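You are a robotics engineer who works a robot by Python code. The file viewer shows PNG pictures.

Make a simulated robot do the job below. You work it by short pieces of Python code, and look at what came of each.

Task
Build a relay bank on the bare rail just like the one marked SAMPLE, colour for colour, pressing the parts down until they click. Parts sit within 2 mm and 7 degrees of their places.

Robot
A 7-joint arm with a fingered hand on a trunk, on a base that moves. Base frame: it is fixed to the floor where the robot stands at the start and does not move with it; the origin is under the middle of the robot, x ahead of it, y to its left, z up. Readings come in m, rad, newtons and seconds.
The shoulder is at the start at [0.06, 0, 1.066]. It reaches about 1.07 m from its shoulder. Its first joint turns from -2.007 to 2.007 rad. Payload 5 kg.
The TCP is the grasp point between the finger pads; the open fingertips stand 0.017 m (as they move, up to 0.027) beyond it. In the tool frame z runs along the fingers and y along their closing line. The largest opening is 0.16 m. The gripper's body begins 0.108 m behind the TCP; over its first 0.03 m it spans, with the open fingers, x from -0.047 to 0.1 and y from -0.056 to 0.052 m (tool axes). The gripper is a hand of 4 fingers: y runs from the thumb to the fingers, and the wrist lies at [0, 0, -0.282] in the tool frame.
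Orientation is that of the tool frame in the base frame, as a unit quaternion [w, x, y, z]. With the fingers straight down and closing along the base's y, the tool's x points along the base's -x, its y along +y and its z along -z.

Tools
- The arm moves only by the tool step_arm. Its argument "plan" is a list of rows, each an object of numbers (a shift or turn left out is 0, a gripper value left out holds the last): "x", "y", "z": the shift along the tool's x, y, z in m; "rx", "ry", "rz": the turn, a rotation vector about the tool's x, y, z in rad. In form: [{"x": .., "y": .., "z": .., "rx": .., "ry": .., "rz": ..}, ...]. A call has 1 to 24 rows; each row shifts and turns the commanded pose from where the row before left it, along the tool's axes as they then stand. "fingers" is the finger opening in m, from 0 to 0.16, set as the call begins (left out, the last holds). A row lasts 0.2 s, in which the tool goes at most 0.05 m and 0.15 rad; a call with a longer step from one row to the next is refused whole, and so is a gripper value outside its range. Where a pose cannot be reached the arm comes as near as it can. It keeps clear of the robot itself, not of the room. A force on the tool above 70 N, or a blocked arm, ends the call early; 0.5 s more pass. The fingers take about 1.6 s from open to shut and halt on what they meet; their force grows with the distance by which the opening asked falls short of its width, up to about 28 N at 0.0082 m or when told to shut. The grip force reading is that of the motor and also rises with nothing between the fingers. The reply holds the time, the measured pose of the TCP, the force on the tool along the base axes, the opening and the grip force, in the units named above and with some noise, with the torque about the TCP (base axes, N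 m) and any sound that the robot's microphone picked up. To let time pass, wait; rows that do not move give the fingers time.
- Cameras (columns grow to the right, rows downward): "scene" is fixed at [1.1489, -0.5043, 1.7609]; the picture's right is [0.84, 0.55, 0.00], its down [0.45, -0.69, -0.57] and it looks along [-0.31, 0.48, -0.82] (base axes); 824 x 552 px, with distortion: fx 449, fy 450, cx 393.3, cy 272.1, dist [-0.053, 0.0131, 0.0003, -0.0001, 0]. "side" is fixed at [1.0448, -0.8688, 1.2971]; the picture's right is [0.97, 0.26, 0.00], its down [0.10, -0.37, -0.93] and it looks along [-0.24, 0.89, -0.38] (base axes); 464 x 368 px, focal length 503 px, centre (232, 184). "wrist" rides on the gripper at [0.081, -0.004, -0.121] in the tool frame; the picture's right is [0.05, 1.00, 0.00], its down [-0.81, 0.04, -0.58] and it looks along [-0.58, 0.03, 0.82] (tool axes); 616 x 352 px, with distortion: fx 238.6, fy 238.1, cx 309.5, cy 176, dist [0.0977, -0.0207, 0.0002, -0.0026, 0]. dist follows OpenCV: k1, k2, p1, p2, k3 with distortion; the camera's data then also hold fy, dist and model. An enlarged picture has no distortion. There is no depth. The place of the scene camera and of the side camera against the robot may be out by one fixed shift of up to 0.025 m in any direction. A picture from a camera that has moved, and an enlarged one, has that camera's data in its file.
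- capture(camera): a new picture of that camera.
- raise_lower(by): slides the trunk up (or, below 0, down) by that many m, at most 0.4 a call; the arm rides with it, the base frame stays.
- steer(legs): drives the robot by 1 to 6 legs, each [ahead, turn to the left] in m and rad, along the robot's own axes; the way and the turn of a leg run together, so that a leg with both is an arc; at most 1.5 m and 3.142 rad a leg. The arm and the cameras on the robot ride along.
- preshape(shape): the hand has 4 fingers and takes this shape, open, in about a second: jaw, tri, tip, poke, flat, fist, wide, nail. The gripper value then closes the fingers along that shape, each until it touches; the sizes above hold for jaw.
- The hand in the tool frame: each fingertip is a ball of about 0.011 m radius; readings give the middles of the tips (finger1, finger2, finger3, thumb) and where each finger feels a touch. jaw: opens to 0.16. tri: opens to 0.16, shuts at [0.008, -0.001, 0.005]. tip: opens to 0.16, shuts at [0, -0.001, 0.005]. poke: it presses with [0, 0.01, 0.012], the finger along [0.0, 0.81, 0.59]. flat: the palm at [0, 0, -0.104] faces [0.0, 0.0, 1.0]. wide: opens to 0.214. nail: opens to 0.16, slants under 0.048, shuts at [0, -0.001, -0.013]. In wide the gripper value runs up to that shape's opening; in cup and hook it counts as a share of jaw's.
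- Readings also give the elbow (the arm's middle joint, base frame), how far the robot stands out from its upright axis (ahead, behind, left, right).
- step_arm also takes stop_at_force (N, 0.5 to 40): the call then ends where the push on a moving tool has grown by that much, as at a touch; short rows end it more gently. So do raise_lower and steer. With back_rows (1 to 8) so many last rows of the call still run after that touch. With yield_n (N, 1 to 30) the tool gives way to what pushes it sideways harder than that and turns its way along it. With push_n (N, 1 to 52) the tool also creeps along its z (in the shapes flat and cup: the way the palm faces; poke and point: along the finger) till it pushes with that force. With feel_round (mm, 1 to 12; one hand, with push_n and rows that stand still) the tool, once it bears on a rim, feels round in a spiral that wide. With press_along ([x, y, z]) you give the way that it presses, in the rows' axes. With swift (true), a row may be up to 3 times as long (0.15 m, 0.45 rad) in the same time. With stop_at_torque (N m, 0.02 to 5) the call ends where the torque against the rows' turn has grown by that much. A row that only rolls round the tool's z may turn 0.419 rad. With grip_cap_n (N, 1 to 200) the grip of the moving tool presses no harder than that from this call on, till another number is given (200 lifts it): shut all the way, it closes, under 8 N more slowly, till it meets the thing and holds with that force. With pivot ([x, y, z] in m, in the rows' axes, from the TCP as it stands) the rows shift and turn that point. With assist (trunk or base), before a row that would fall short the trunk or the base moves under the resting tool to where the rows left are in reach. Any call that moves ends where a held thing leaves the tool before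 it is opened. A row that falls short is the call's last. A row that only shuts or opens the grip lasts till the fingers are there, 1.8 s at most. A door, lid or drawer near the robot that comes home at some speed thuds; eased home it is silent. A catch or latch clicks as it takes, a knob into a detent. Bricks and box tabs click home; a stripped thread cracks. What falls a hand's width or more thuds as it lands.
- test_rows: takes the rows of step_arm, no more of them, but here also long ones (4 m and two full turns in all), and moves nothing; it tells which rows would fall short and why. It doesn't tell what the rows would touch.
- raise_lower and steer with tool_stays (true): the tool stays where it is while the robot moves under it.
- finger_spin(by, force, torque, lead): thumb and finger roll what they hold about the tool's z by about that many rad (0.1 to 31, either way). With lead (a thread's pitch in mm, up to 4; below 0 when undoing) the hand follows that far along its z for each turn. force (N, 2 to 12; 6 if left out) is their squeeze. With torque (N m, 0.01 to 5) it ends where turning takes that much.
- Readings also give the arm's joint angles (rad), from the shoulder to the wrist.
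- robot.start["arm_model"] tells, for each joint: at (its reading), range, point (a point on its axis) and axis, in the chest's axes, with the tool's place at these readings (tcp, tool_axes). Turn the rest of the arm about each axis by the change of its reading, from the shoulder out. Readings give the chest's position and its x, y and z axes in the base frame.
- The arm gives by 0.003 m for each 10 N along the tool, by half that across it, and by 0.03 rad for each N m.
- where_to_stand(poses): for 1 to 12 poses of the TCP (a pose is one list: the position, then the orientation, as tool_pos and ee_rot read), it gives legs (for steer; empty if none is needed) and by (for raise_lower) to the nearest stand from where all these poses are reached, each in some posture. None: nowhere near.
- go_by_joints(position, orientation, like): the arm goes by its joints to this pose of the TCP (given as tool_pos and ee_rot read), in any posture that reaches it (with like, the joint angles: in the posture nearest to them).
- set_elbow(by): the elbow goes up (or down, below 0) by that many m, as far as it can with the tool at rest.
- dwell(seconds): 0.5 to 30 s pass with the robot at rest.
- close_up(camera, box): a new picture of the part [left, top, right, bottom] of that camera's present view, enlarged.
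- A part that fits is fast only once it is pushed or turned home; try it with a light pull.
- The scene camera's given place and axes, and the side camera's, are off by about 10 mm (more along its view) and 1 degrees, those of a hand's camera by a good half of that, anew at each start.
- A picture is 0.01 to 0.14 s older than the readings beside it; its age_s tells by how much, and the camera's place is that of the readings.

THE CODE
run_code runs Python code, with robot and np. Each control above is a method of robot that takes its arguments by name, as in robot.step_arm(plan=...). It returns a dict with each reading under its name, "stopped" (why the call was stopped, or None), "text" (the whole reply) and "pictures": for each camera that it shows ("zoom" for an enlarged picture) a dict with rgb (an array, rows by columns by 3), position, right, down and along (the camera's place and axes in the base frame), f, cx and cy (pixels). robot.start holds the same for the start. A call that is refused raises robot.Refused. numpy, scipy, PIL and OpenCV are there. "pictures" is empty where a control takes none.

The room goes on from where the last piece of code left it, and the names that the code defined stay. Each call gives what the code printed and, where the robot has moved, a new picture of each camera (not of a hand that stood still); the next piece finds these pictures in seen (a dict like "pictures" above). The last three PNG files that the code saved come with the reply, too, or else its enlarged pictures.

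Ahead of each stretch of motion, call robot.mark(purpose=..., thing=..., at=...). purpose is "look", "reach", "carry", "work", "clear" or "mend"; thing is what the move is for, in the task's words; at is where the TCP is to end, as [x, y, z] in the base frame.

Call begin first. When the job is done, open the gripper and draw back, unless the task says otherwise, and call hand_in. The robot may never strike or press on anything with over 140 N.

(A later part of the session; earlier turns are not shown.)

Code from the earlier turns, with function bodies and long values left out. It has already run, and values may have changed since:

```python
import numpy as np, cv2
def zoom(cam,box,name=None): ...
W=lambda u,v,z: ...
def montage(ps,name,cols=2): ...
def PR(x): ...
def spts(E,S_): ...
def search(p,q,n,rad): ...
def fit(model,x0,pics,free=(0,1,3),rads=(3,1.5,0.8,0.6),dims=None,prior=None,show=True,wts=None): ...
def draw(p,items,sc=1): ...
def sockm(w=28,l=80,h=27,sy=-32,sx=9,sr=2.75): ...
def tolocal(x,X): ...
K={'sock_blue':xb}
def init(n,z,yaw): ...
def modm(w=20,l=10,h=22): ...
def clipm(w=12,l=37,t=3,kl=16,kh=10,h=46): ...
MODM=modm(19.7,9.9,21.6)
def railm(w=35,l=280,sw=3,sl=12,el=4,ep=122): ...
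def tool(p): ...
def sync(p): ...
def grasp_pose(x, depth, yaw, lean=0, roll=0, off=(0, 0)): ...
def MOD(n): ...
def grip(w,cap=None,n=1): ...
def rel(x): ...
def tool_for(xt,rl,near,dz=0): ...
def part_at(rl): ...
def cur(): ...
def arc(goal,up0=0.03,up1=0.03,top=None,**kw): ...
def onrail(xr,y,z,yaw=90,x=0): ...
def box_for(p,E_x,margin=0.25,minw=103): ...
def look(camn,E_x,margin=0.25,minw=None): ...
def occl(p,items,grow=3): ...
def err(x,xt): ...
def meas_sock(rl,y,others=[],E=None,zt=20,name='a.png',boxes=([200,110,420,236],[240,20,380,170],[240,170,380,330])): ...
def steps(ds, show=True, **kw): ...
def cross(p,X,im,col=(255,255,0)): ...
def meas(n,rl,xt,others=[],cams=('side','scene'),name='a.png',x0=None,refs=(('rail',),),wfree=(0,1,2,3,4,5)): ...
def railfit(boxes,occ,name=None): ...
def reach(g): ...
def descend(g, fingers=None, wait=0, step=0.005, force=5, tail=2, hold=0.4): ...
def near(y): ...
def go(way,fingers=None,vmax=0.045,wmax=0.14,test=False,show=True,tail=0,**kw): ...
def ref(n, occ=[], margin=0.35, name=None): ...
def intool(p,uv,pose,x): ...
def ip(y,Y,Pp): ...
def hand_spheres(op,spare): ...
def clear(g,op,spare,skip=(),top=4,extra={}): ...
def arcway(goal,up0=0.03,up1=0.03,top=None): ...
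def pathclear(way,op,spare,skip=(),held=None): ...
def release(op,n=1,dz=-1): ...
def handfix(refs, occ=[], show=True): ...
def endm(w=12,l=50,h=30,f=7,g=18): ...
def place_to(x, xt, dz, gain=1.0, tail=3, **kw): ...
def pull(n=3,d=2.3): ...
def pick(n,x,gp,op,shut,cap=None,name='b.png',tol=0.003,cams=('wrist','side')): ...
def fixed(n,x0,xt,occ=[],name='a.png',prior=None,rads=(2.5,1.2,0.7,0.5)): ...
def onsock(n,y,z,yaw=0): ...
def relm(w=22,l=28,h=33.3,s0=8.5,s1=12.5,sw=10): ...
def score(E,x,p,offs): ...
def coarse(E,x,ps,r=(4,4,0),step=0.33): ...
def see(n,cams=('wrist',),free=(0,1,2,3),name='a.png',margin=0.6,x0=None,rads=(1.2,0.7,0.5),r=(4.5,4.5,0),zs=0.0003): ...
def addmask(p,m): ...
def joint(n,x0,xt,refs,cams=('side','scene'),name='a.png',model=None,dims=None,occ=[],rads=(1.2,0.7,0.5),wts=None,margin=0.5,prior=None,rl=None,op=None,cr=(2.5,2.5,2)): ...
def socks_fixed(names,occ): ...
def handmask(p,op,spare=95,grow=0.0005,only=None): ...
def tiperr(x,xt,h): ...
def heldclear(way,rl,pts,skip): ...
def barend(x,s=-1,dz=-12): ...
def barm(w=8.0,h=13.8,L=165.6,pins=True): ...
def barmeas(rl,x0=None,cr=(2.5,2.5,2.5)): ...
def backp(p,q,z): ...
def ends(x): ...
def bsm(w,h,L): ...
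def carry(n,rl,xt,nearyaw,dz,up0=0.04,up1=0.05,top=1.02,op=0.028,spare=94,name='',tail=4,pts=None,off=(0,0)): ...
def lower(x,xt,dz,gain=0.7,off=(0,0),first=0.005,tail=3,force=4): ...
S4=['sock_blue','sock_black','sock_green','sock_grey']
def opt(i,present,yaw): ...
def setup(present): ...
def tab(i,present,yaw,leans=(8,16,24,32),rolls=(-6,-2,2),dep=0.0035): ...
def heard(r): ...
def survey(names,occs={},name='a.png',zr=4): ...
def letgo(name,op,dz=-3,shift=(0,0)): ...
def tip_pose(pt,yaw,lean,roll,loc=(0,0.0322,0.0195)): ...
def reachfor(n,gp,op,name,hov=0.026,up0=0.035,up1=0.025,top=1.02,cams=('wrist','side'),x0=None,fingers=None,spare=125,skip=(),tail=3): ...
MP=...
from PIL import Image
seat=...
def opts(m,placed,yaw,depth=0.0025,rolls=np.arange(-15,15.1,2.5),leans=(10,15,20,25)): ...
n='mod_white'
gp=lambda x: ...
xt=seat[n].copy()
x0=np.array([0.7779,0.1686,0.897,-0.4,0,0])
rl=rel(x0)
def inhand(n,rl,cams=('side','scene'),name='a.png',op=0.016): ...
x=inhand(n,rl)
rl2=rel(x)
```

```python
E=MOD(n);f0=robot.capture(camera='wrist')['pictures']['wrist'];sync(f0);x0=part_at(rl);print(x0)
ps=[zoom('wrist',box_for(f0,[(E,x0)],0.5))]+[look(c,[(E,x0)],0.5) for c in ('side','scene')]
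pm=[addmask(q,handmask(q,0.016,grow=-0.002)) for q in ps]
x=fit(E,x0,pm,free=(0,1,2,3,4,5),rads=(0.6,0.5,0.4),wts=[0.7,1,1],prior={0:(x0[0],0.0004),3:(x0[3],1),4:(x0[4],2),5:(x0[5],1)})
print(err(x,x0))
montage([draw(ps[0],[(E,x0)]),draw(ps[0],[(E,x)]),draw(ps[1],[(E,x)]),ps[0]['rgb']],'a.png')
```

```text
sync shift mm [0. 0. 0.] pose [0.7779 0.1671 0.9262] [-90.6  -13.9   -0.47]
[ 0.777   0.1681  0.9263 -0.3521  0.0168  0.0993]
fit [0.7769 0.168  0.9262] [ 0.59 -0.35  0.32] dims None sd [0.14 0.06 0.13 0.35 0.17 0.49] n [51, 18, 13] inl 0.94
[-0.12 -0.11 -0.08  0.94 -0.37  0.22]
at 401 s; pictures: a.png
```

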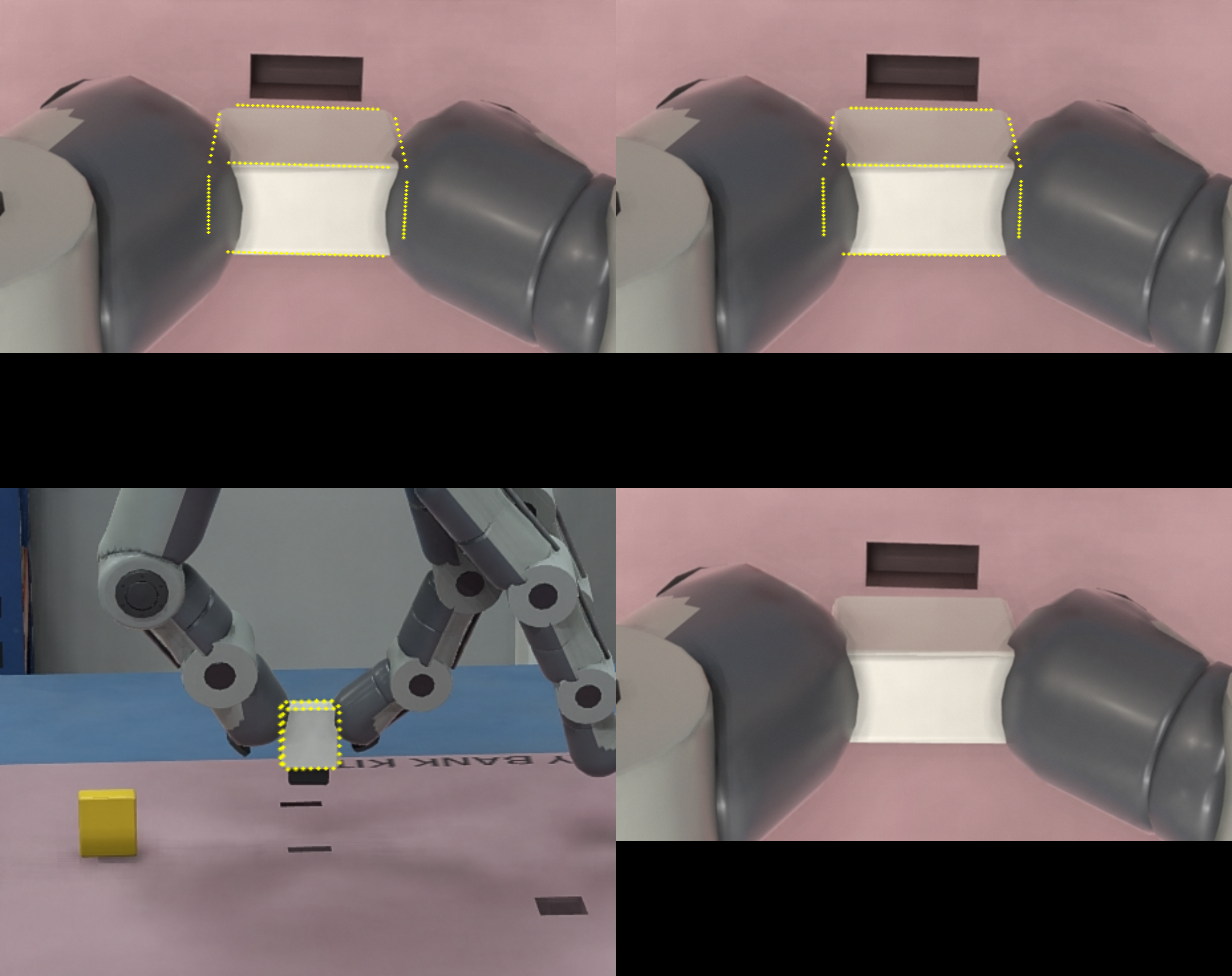

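```python
rl=rel(x);print(rl)
g=tool_for(xt,rl,-180,0);print(g,clear(g,0.018,94,skip=(n,)))
r=carry(n,rl,xt,-180,0.016,up0=0.02,up1=0.05,top=1.015,op=0.018,name='white module',pts=MP)
def mfix(refs,op=0.016):
    # hand camera's place against known sockets, with the hand masked, shift only
    f0=robot.capture(camera='wrist')['pictures']['wrist'];sync(f0);E=[];c=np.mean([K[m][:3] for m in refs],0);ps=[]
    occ=[(MODM,part_at(rl))]+[(MOD(o),K[o]) for o in K if o[:3] in('mod','rel','cli') and K[o][1]<0 and o!=n]
    for m in refs:
        k=K[m];R=PR(k);t=(np.array(k[:3])-c)*1000
        E+=[(R@np.array(a,float)+t,R@np.array(b,float)+t,R@np.array(n1,float),R@np.array(n2,float),bv) for a,b,n1,n2,bv in MOD(m)]
        q=occl(zoom('wrist',box_for(f0,[(MOD(m),k)],0.2)),occ);ps.append(addmask(q,handmask(q,op,grow=0.002)))
    x=fit(E,np.r_[c,0,0,0],ps,free=(0,1,2,3),rads=(2.5,1.5,1,0.6),prior={0:(c[0],0.002),1:(c[1],0.002),2:(c[2],0.001),3:(0,0.3)})
    d=x-np.r_[c,0,0,0];xp=part_at(rl);xp[:3]-=d[:3];xp[3]-=d[3]
    print('by readings',err(part_at(rl),xt),'against sockets',err(xp,xt),'tip',tiperr(xp,xt,28.3))
    w=zoom('wrist',[255,115,360,200]);montage([draw(q,[(E,x)]) for q in ps[-3:]]+[draw(w,[(MODM,part_at(rl))])],'a.png');return xp
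xp=mfix(S4)
```

```text
(array([ 0.0008, -0.001 ,  0.0002]), array([[ 0.0188,  0.969 ,  0.2463],
       [ 0.9996, -0.0228,  0.0135],
       [ 0.0187,  0.246 , -0.9691]]))
[   0.8674   -0.3341    0.9206 -181.3813  -14.2614   -0.7972] [(-2.5, 'mod_green', 't'), (2.8, 'clip_black', 't'), (5.5, 'clip_grey', 'f2'), (5.7, 'sock_green', 'f2n')]
goal [   0.8674   -0.3341    0.9366 -181.3813  -14.2614   -0.7972] [(6.9, 'clip_black', 't'), (7.2, 'clip_green', 't'), (7.7, 'rel_yellow', 't'), (37.5, 'foam', 'f3'), (38.4, 'mod_yellow', 't')] [(7.9, 'clip_green'), (9.5, 'sock_green'), (13.0, 'rel_yellow'), (29.8, 'mod_green'), (30.1, 'sock_black')] [0.6184, 0.5773, 0.6304, 0.6264]
every row is in reach
fingertips at the last pose, as now be
t 404.7 uvz [ 0.8702 -0.3332  0.9362] meas-cmd mm [ 2.8  0.9 -0.4] rot mrad [-1.9  5.3  5.6] F [0.4, 0.6, -0.1] M [-0.03, -0.01, 0.02] open 0.0182 grip 28.0 stop None
   q [0.049, 0.806, -0.274, 1.473, 0.202, 0.787, 0.794] chest z 1.1856 tips [[0.0294, 0.0938, 0.0035], [0.0, 0.0175, 0.0054], [-0.0304, 0.0943, 0.0036], [0.0001, -0.019, 0.0031]]
    ['mean force: [0.35, -0.01, -0.3]', 'touch: [-, [0.0, 0.0104, 0.0053], -, [-0.0006, -0.0102, 0.0032]]', "joints allow a turn about the tool's z of: [2.967, -4.538]"]
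sync shift mm [3.8 0.7 0.4] pose [ 0.8712 -0.3334  0.937 ] [-180.93  -13.98   -0.79]
fit [ 0.8978 -0.3087  0.8983] [-0.08  0.    0.  ] dims None sd [0.03 0.03 0.11 0.03] n [84, 112, 110, 72] inl 0.82
by readings [ 3.76  0.7  16.37  0.45  0.01  0.28] against sockets [ 4.06  0.97 16.81  0.53  0.01  0.28] tip [ 3.92  0.98 16.81]
at 405 s; pictures: scene, wrist, side, a.png
```

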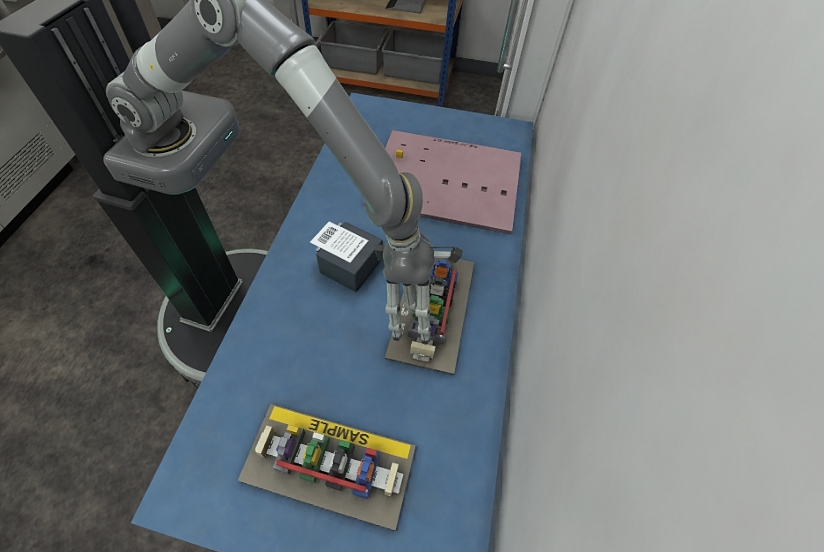

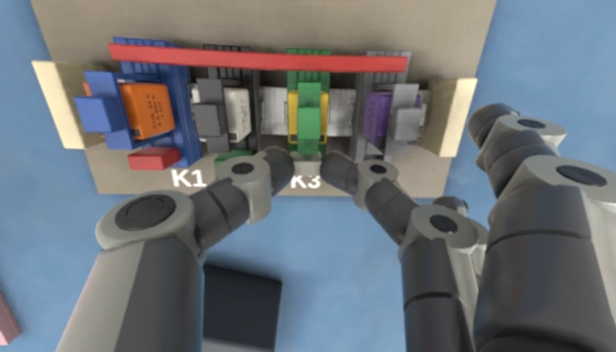

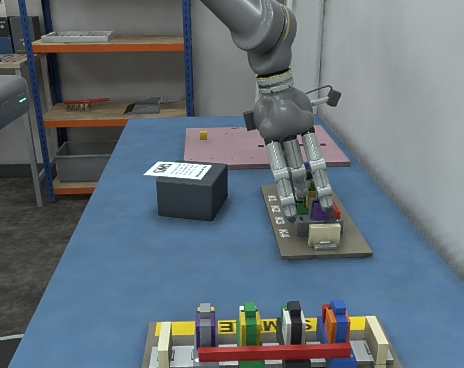

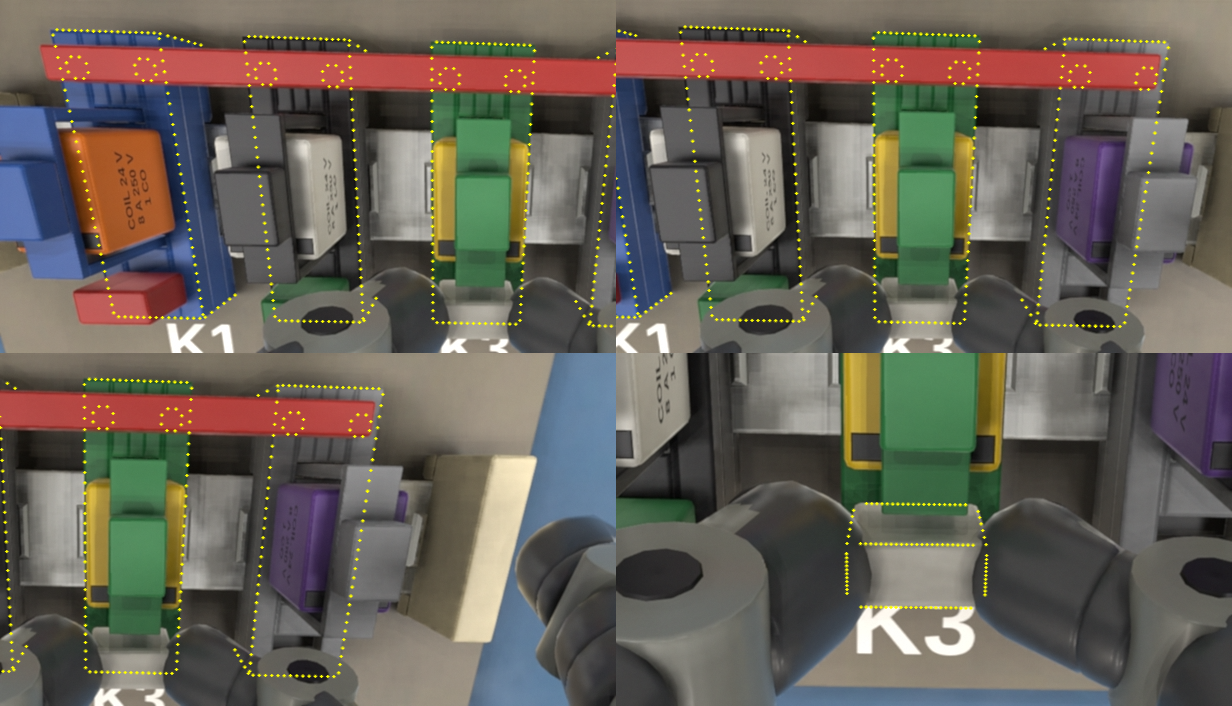

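```python
xg=xt.copy()
g=tool_for(xg,rel(xp),-180,0.0085);a=cur();mid=g.copy();mid[2]=a[2]-0.003
r=go([mid,g],vmax=0.004,wmax=0.03,tail=3,stop_at_force=4)
xp=mfix(S4)
ps=[look(c,[(MODM,xp)],0.8) for c in ('side','scene')];montage([draw(q,[(MODM,xp)]) for q in ps]+[q['rgb'] for q in ps],'b.png')
```

```text
t 406.3 uvz [ 0.8677 -0.3345  0.9273] meas-cmd mm [ 0.6 -0.1 -1.4] rot mrad [ 2.2 -2.2 -0.7] F [-0.2, 0.1, 0.1] M [-0.02, -0.02, -0.02] open 0.0182 grip 27.6 stop None
   q [0.058, 0.81, -0.267, 1.496, 0.225, 0.75, 0.794] chest z 1.1857 tips [[0.0294, 0.0938, 0.0035], [0.0, 0.0175, 0.0054], [-0.0304, 0.0943, 0.0036], [0.0001, -0.019, 0.0031]]
    ['mean force: [-0.36, -0.5, -0.11]', 'touch: [-, [0.0002, 0.0098, 0.0044], -, [0.0, -0.0098, 0.003]]', "joints allow a turn about the tool's z of: [2.967, -4.538]"]
sync shift mm [-0.1 -0.7 -1.4] pose [ 0.867  -0.3351  0.9273] [-181.39  -14.55   -0.65]
fit [ 0.8974 -0.3093  0.8973] [0.1 0.  0. ] dims None sd [0.02 0.03 0.1  0.02] n [79, 110, 116, 80] inl 0.85
by readings [-0.35 -1.    6.68  0.03  0.14 -0.29] against sockets [ 0.41 -0.05  8.11 -0.06  0.14 -0.29] tip [0.55 0.02 8.11]
at 406 s; pictures: scene, wrist, side, a.png, b.png
```

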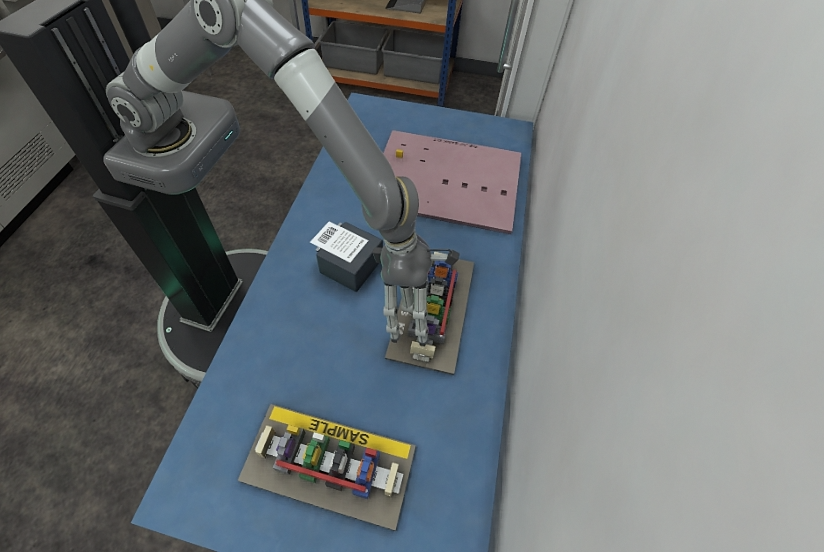

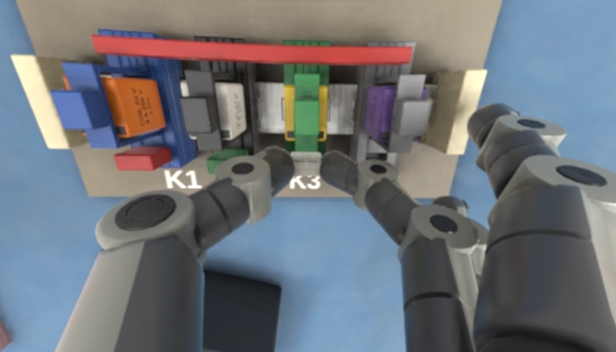

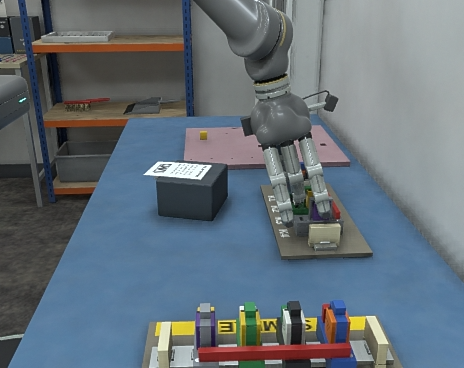

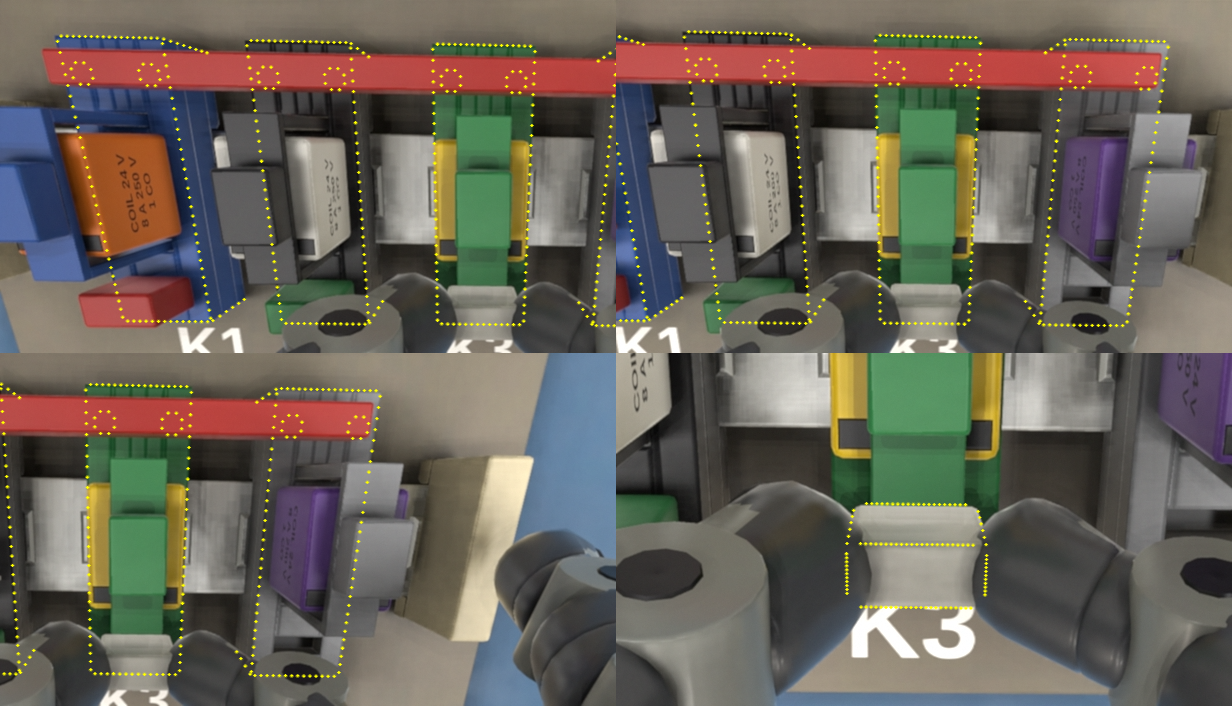

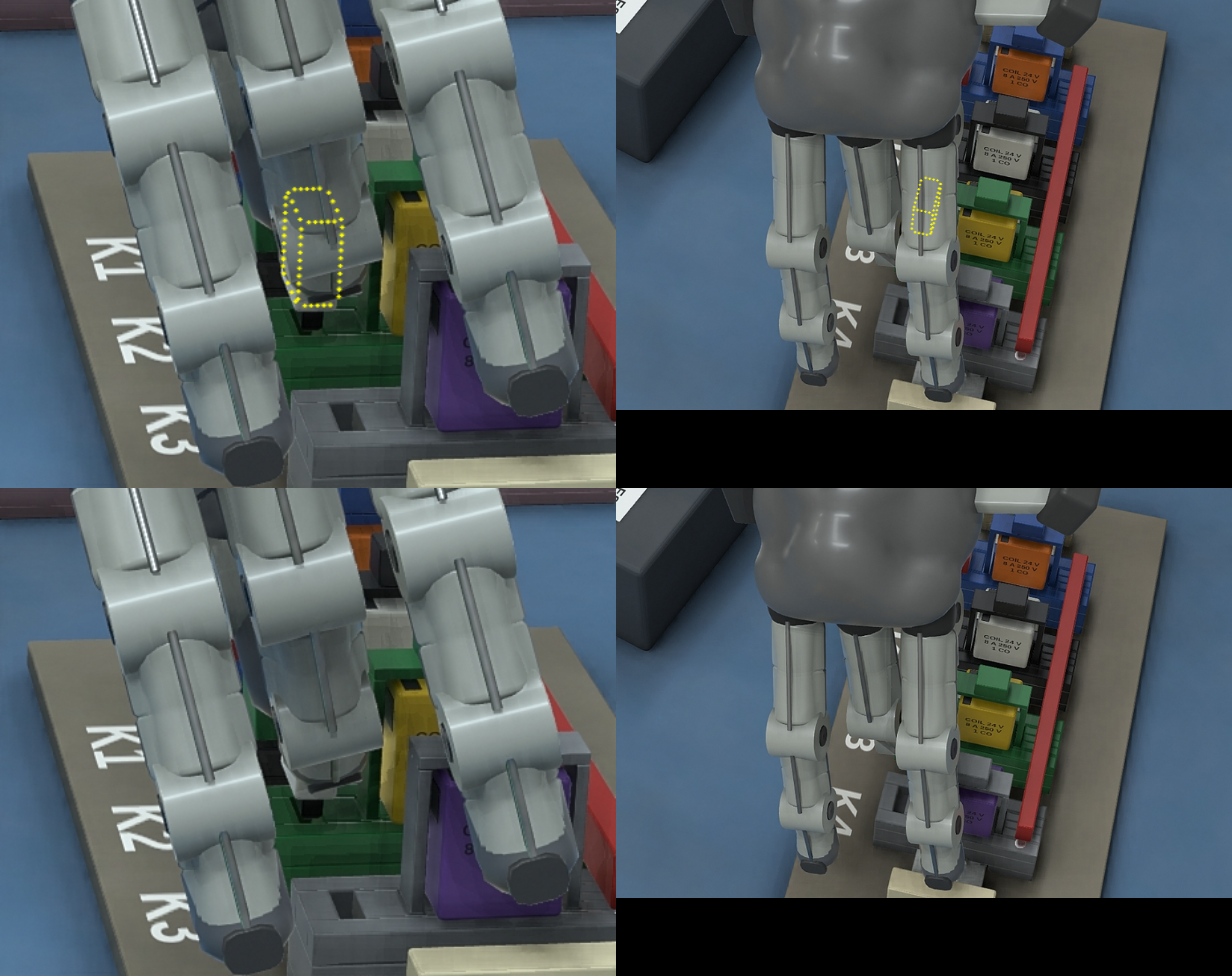

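```python
q=ps[0]
f=robot.capture(camera='side')['pictures']['side']
pp=zoom('side',[285,195,313,217])
im=Image.fromarray(pp['rgb']).resize((1232,968),Image.LANCZOS);a=np.array(im).astype(float);a=255*(a/255)**0.6;Image.fromarray(a.astype('uint8')).save('a.png');print(pp['rgb'].shape)
```

```text
(368, 464, 3)
at 406 s; pictures: a.png
```

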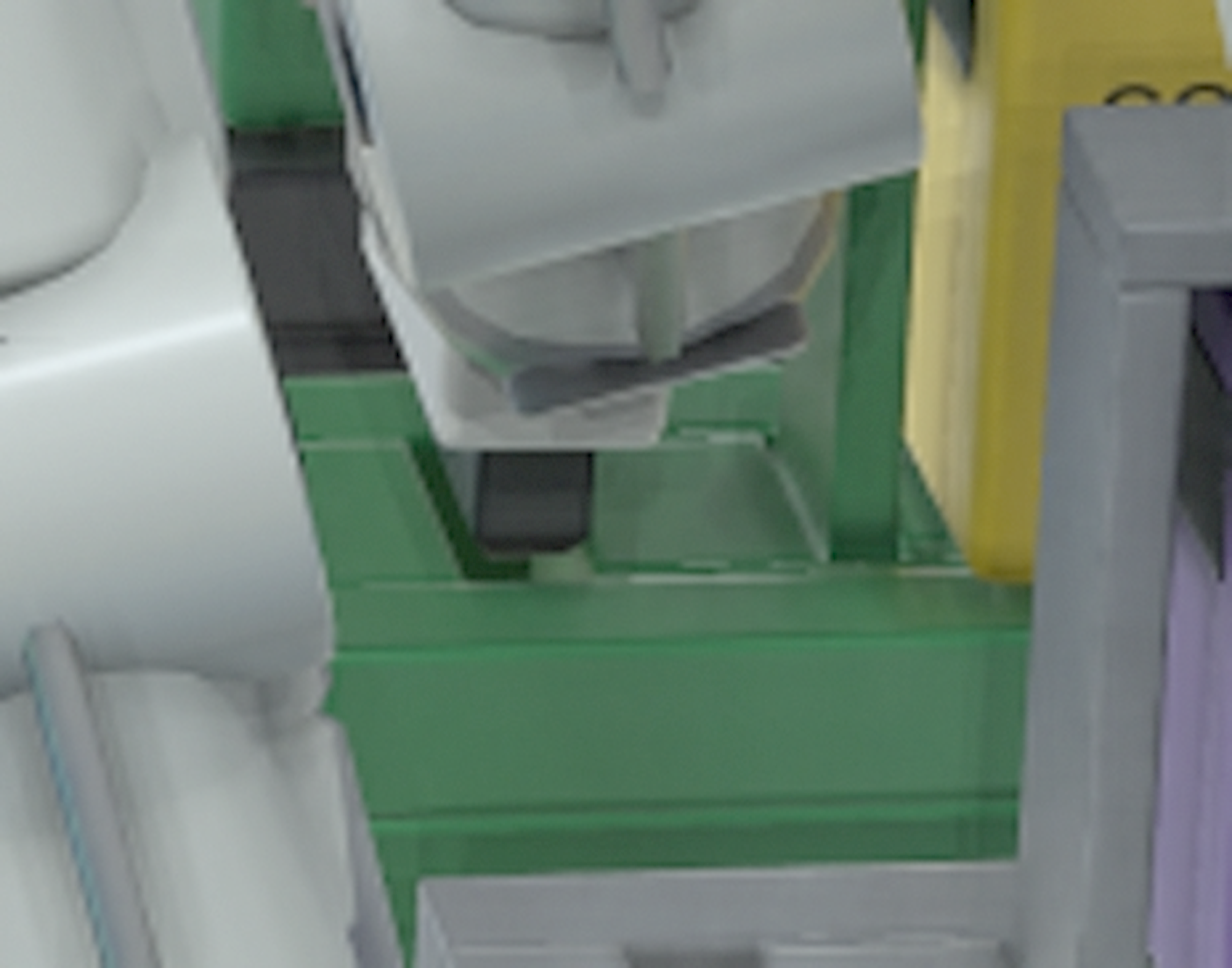

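```python
robot.mark(purpose='work',thing='white module',at=list(W(*tool_for(xt,rl,-180,0)[:3])))
r=steps([(-0.1,0,-0.8),(0,0,-1.3),(0,0,-2)]+[(0,0,-2.1)]*6,stop_at_force=14);print(heard(r))
xp=mfix(S4)
def sidez(box,name='b.png'):
    pp=zoom('side',box);im=Image.fromarray(pp['rgb']).resize((928,736),Image.LANCZOS);a=np.array(im).astype(float);a=255*(a/255)**0.6;Image.fromarray(a.astype('uint8')).save(name)
sidez([285,195,313,217])
```

```text
t 408.9 uvz [ 0.8666 -0.3347  0.9201] meas-cmd mm [-0.3  0.4  9.5] rot mrad [-1.4 -0.1 -2.7] F [-0.3, -0.5, 3.2] M [0.0, 0.0, -0.02] open 0.019 grip 28.3 stop stopped in row 9: the force on the tool changed by as much as was asked; the commanded pose now lies on the row's line, as far along as the tool got
   q [0.061, 0.82, -0.262, 1.499, 0.234, 0.733, 0.794] chest z 1.1855 tips [[0.0294, 0.0938, 0.0035], [0.0, 0.0175, 0.0054], [-0.0304, 0.0943, 0.0036], [0.0001, -0.019, 0.0031]]
    ['touch: [-, [-0.0001, 0.0097, 0.0049], -, [0.0001, -0.0107, 0.0034]]', "joints allow a turn about the tool's z of: [2.967, -4.538]", 'heard: snap', "stopped in row 9: the force on the tool changed by as much as was asked; the commanded pose now lies on the row's line, as far along as the tool got"]
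['heard: snap']
sync shift mm [-0.2  0.5  0.6] pose [ 0.8664 -0.3342  0.9207] [-181.49  -14.46   -0.67]
fit [ 0.897  -0.3084  0.8982] [0.05 0.   0.  ] dims None sd [0.02 0.04 0.11 0.02] n [80, 107, 107, 67] inl 0.9
by readings [-1.04 -0.15  0.05 -0.07  0.12 -0.2 ] against sockets [ 0.08 -0.13  0.53 -0.13  0.12 -0.2 ] tip [ 0.18 -0.07  0.53]
at 409 s; pictures: scene, wrist, side, a.png, b.png
```

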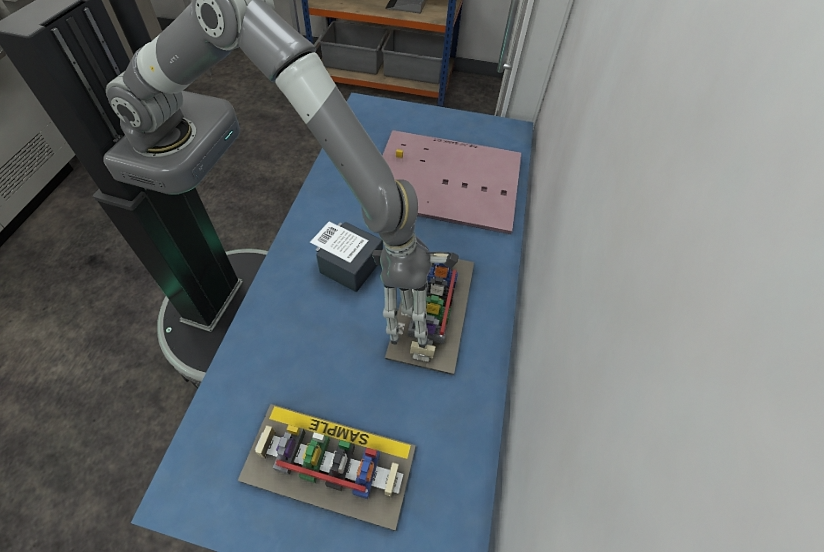

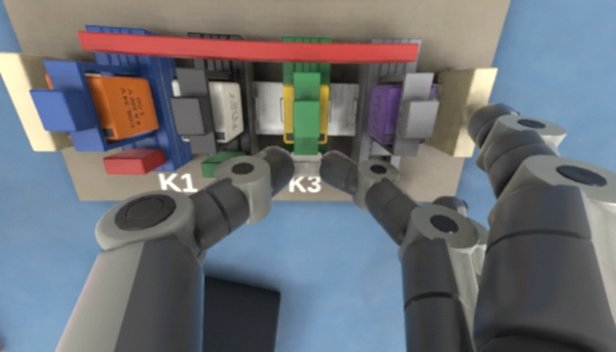

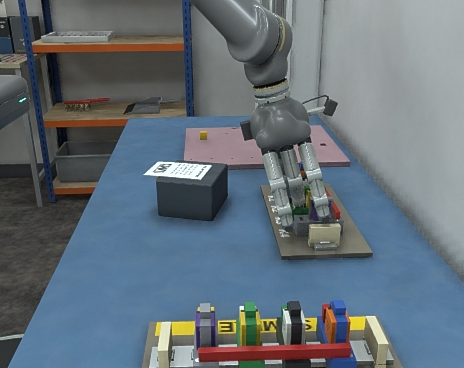

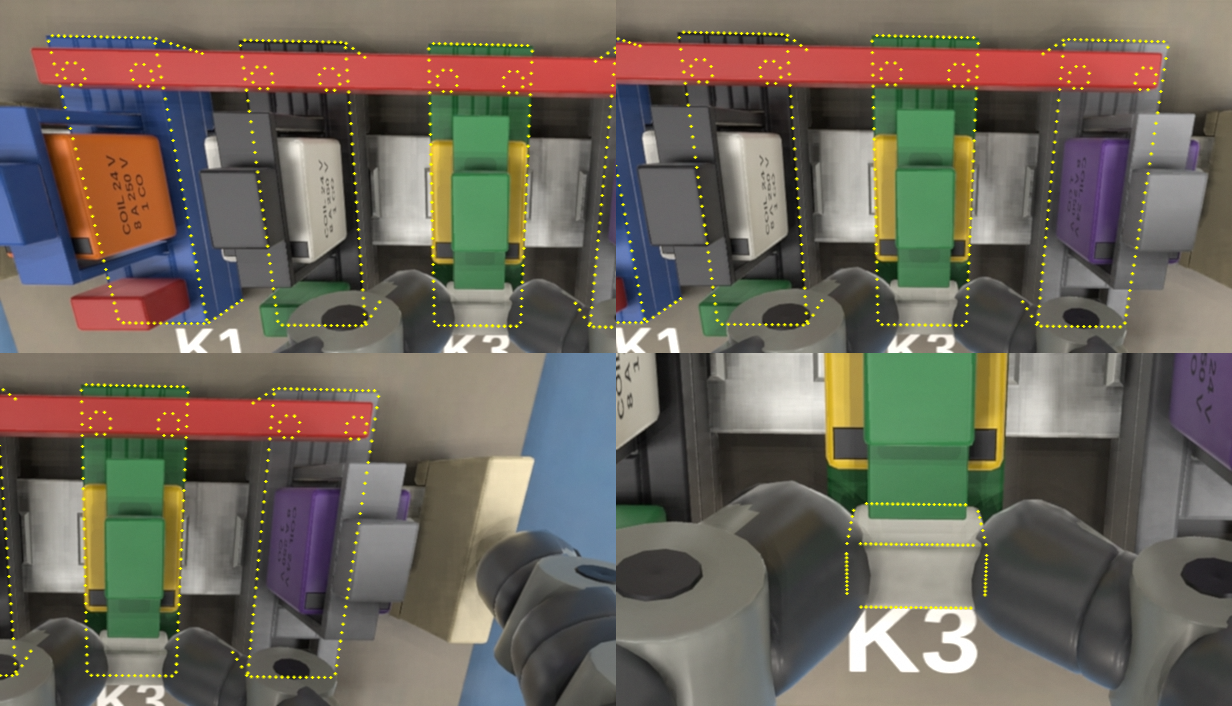

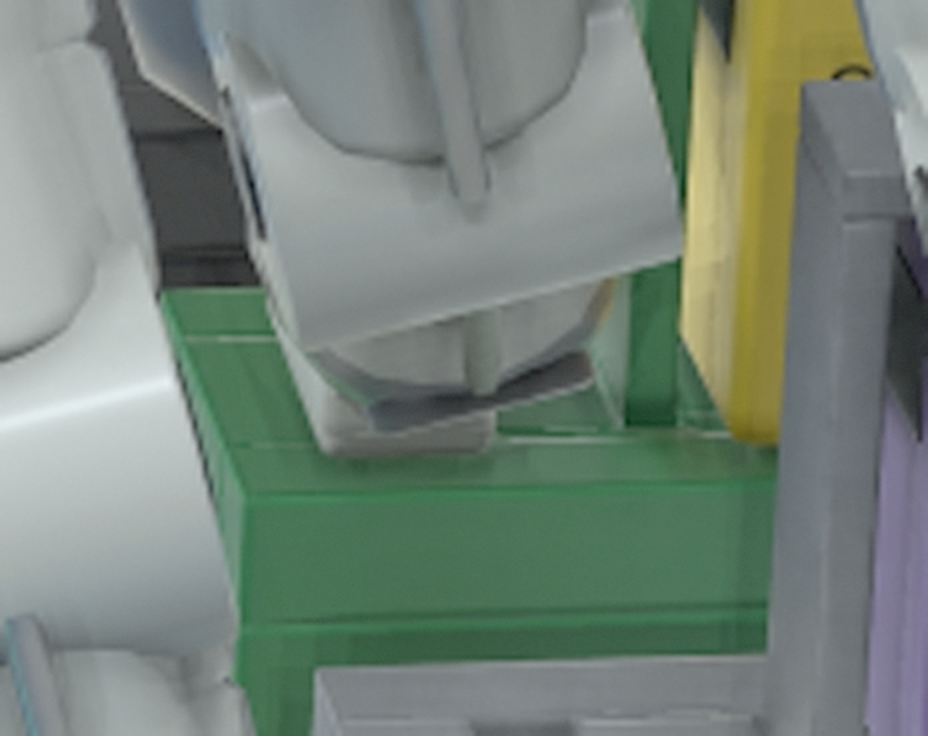

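```python
r=steps([(0,0,1.5),(0,0,1.2),(0,0,0),(0,0,0),(0,0,0)]);print(heard(r))
K[n]=xt.copy()
sidez([285,195,313,217])
```

```text
t 409.9 uvz [ 0.8662 -0.3348  0.9205] meas-cmd mm [-0.2 -0.6 -2.9] rot mrad [-0.9  0.5 -0.9] F [0.1, -1.0, -2.0] M [0.01, -0.03, -0.03] open 0.0189 grip 27.6 stop None
   q [0.059, 0.819, -0.262, 1.501, 0.234, 0.735, 0.792] chest z 1.1856 tips [[0.0294, 0.0938, 0.0035], [0.0, 0.0175, 0.0054], [-0.0304, 0.0943, 0.0036], [-0.0002, -0.0202, 0.0031]]
    ['mean force: [0.73, 0.09, -1.47]', 'touch: [-, [0.0001, 0.0104, 0.0045], -, [0.0002, -0.0102, 0.0031]]', "joints allow a turn about the tool's z of: [2.967, -4.538]"]
[]
at 410 s; pictures: scene, wrist, side, b.png
```

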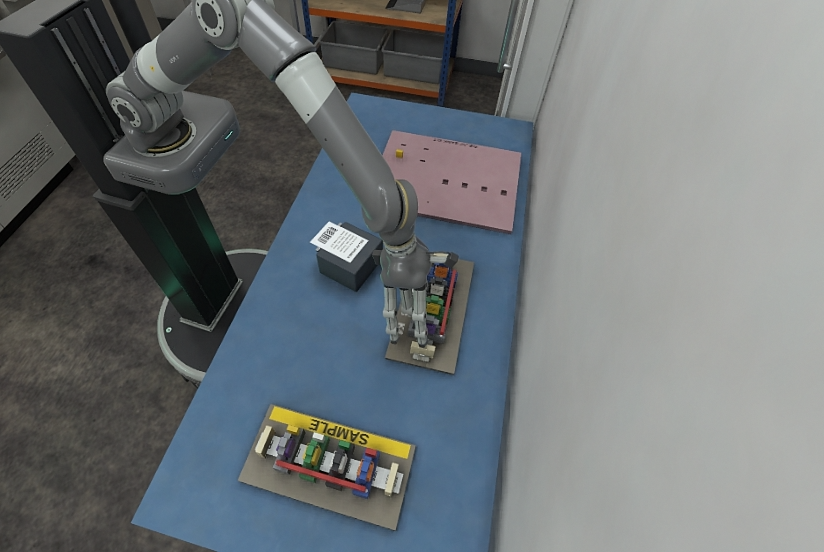

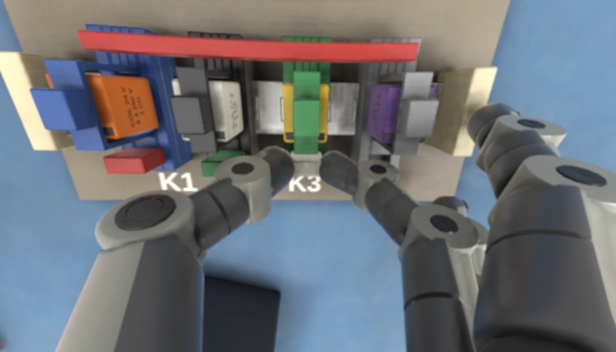

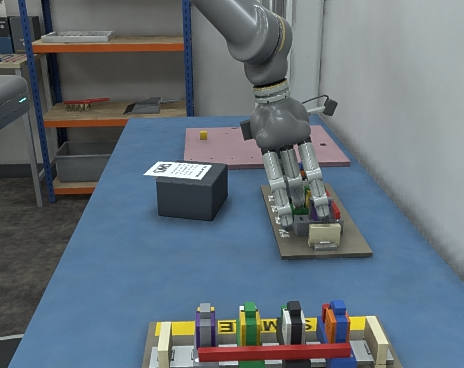

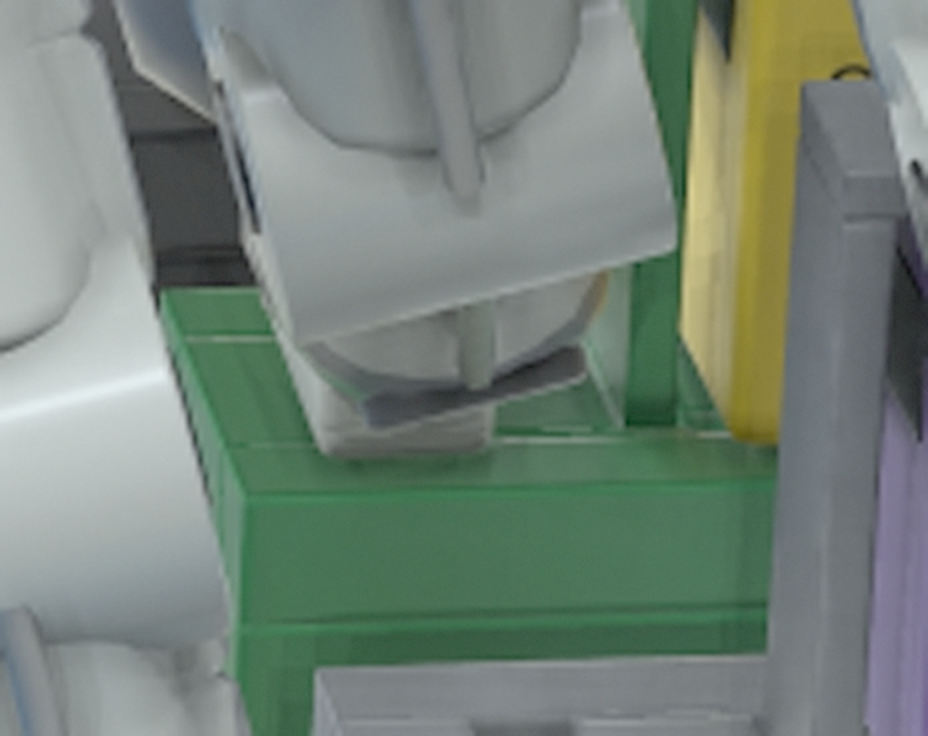

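```python
letgo('white module',0.0245,dz=-1.3,shift=(0,-1.0))
n='mod_yellow'
gp=lambda x:np.array(grasp_pose(x,0.0028,x[3]-90,-14,0))
x=reachfor(n,gp,0.025,'yellow module',hov=0.02,up0=0.05,up1=0.035,top=1.02,spare=110,skip=('mod_green','mod_white'))
res=survey(['mod_green','mod_white'],occs={'mod_green':['mod_white']},name='c.png')
```

```text
relaxed [] [0.7, -0.4, -0.6]
release [] [-0.2, 1.5, 0.7] 0.0233
sync shift mm [ 0.9 -0.5 -1.5] pose [ 0.8673 -0.3357  0.9206] [-181.51  -14.45   -0.66]
[(3.6, 'clip_black', 't'), (5.3, 'clip_grey', 'f2'), (7.6, 'rel_white', 't'), (8.6, 'rel_yellow', 't'), (9.4, 'clip_green', 't')] [0.6284, 0.5443, 0.5569, 0.5554]
every row is in reach
fingertips at the last pose, as now be
t 415.0 uvz [0.7067 0.1685 0.9195] meas-cmd mm [-1.   1.   1.2] rot mrad [-1.9  1.5 -1.5] F [0.4, -0.4, -0.5] M [0.05, 0.05, 0.0] open 0.0235 grip 0.0 stop None
   q [-0.354, 0.674, 0.206, 1.77, -0.021, 0.71, 0.127] chest z 1.1857 tips [[0.0297, 0.1239, -0.0151], [0.0001, 0.0232, 0.007], [-0.0298, 0.1238, -0.0145], [0.0, -0.0235, 0.0044]]
    ['mean force: [0.22, -0.08, -0.5]', "joints allow a turn about the tool's z of: [4.014, -3.84]"]
sync shift mm [-2.6  1.1  1.9] pose [0.7051 0.1686 0.9202] [-90.45 -14.     0.1 ]
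fit [0.7061 0.1686 0.8963] [-0.3  0.   0. ] dims None sd [0.03 0.08 0.26 0.25] n [58] inl 0.88
mod_yellow moved [-0.46 -0.11  0.11  0.08  0.    0.  ]
to grasp [ 0.0022 -0.0012 -0.0218  0.1525 -0.0021 -0.1037]
mod_green [-1.23 -0.45 -0.03 -0.16 -0.68 -2.23]
mod_white [-0.16 -1.18  0.38 -0.51  1.05  0.13]
at 415 s; pictures: scene, wrist, side, a.png, c.png
```

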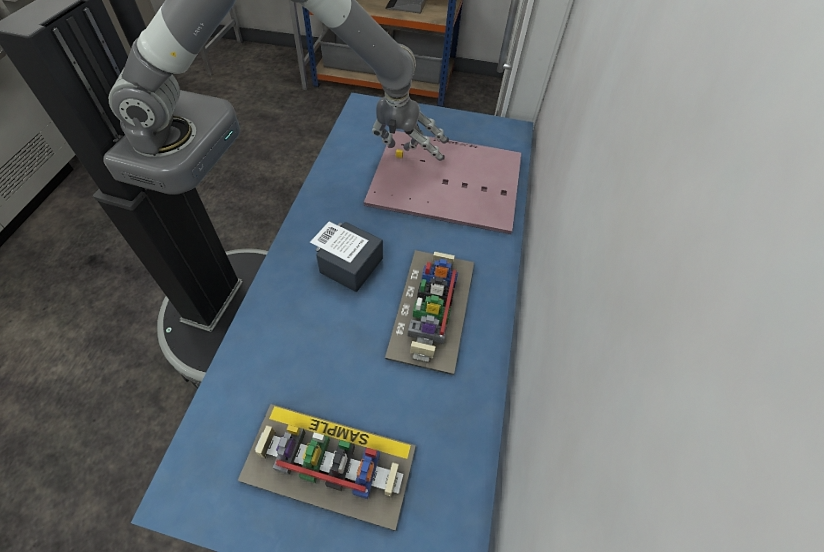

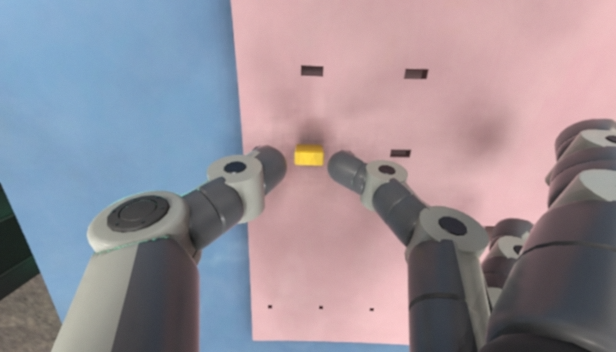

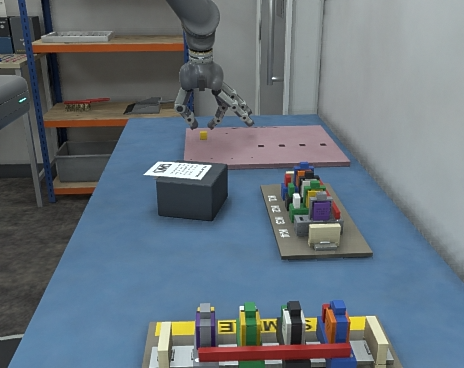

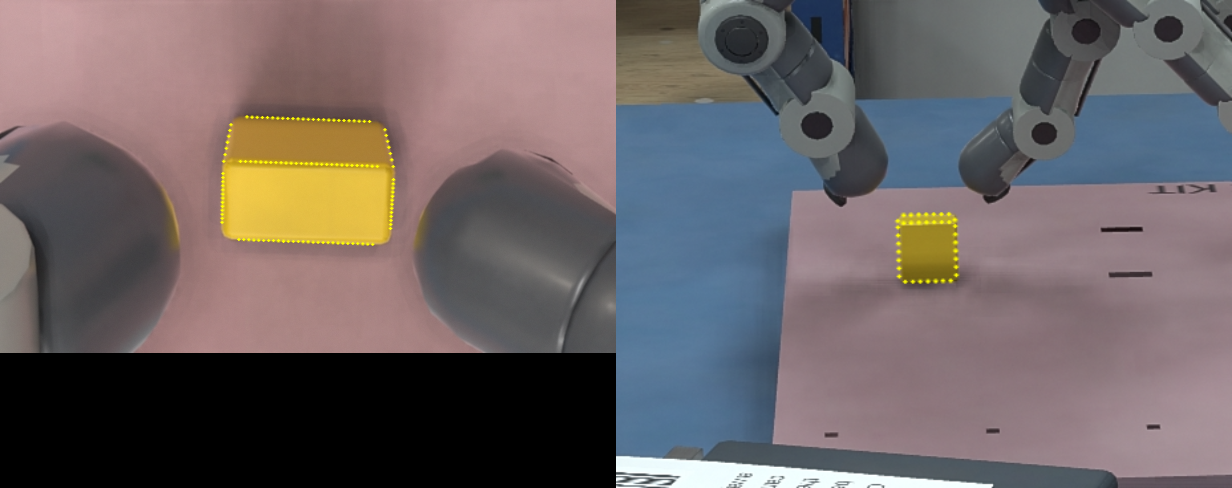

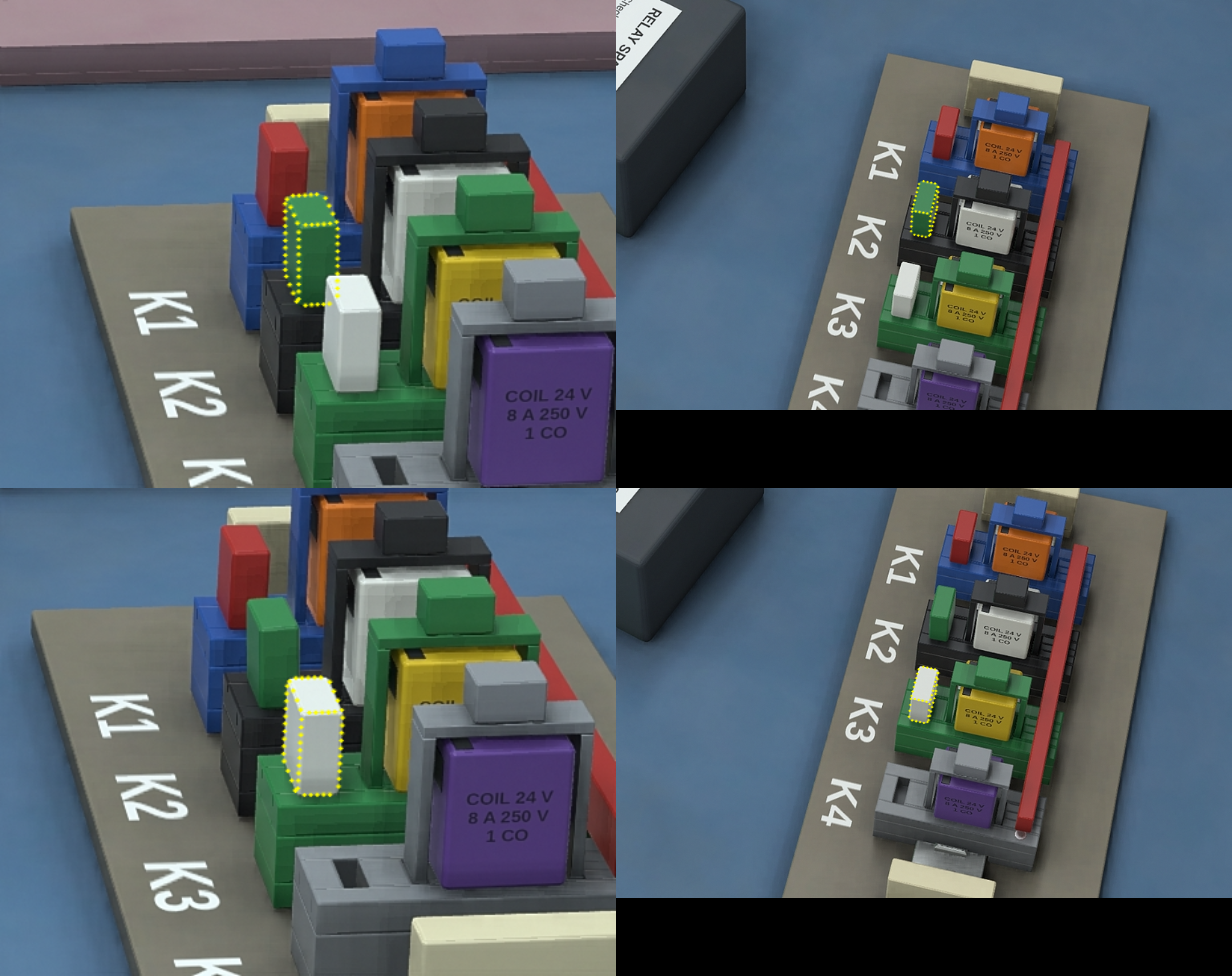

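```python
x[2]=0.8962
x,rl=pick(n,x,gp,0.031,0.010)
print(cur())
```

```text
t 416.6 uvz [0.7105 0.1676 0.895 ] meas-cmd mm [ 3.2  0.2 -3.3] rot mrad [-1.9  1.5 -2.9] F [0.4, -0.2, 0.3] M [0.01, -0.01, 0.0] open 0.0303 grip 0.1 stop None
   q [-0.353, 0.721, 0.204, 1.761, -0.012, 0.668, 0.127] chest z 1.1857 tips [[0.0297, 0.1239, -0.0151], [-0.0001, 0.0259, 0.0067], [-0.0298, 0.1238, -0.0145], [-0.0002, -0.0273, 0.0043]]
    ['mean force: [-0.88, 0.2, -0.18]', "joints allow a turn about the tool's z of: [4.014, -3.84]"]
sync shift mm [ 2.1  0.  -2.4] pose [0.7094 0.1674 0.8959] [-90.42 -13.96   0.1 ]
fit [0.7071 0.1689 0.8959] [-0.25  0.    0.  ] dims None sd [0.03 0.09 0.26 0.26] n [68] inl 0.87
mod_yellow moved [ 1.04  0.32 -0.28  0.05  0.    0.  ]
to go [-0.0011  0.0003  0.0021  0.1729 -0.0392 -0.0982]
t 418.6 uvz [0.7086 0.1682 0.8969] meas-cmd mm [ 0.3  0.5 -1.1] rot mrad [-0.7  0.1 -1.2] F [0.5, 0.5, -0.8] M [-0.01, 0.0, 0.02] open 0.0171 grip 25.4 stop None
   q [-0.353, 0.717, 0.204, 1.763, -0.012, 0.668, 0.127] chest z 1.1857 tips [[0.0299, 0.1109, -0.0043], [0.0004, 0.0175, 0.0048], [-0.0298, 0.1112, -0.0044], [-0.0005, -0.0191, 0.0035]]
    ['mean force: [0.05, -0.08, 0.09]', 'touch: [-, [-0.0002, 0.0103, 0.0046], -, [-0.0002, -0.0101, 0.0046]]', "joints allow a turn about the tool's z of: [4.014, -3.84]"]
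sync shift mm [ 1.5 -0.8 -0.8] pose [0.7098 0.1669 0.8972] [-90.46 -13.96   0.02]
fit [0.7083 0.1658 0.8921] [ 1.24  2.05 -0.59] dims None sd [0.17 0.44 1.13 0.43 0.43 0.75] n [52] inl 0.93
mod_yellow moved [ 1.19 -3.16 -3.89  1.49  2.05 -0.59]
(array([-0.0023, -0.0015,  0.0047]), array([[ 0.0312,  0.978 ,  0.2064],
       [ 0.9995, -0.0298, -0.0103],
       [-0.0039,  0.2066, -0.9784]]))
[  0.7098   0.1669   0.8972 -90.4576 -13.9637   0.0159]
at 419 s; pictures: scene, wrist, side, b.png
```

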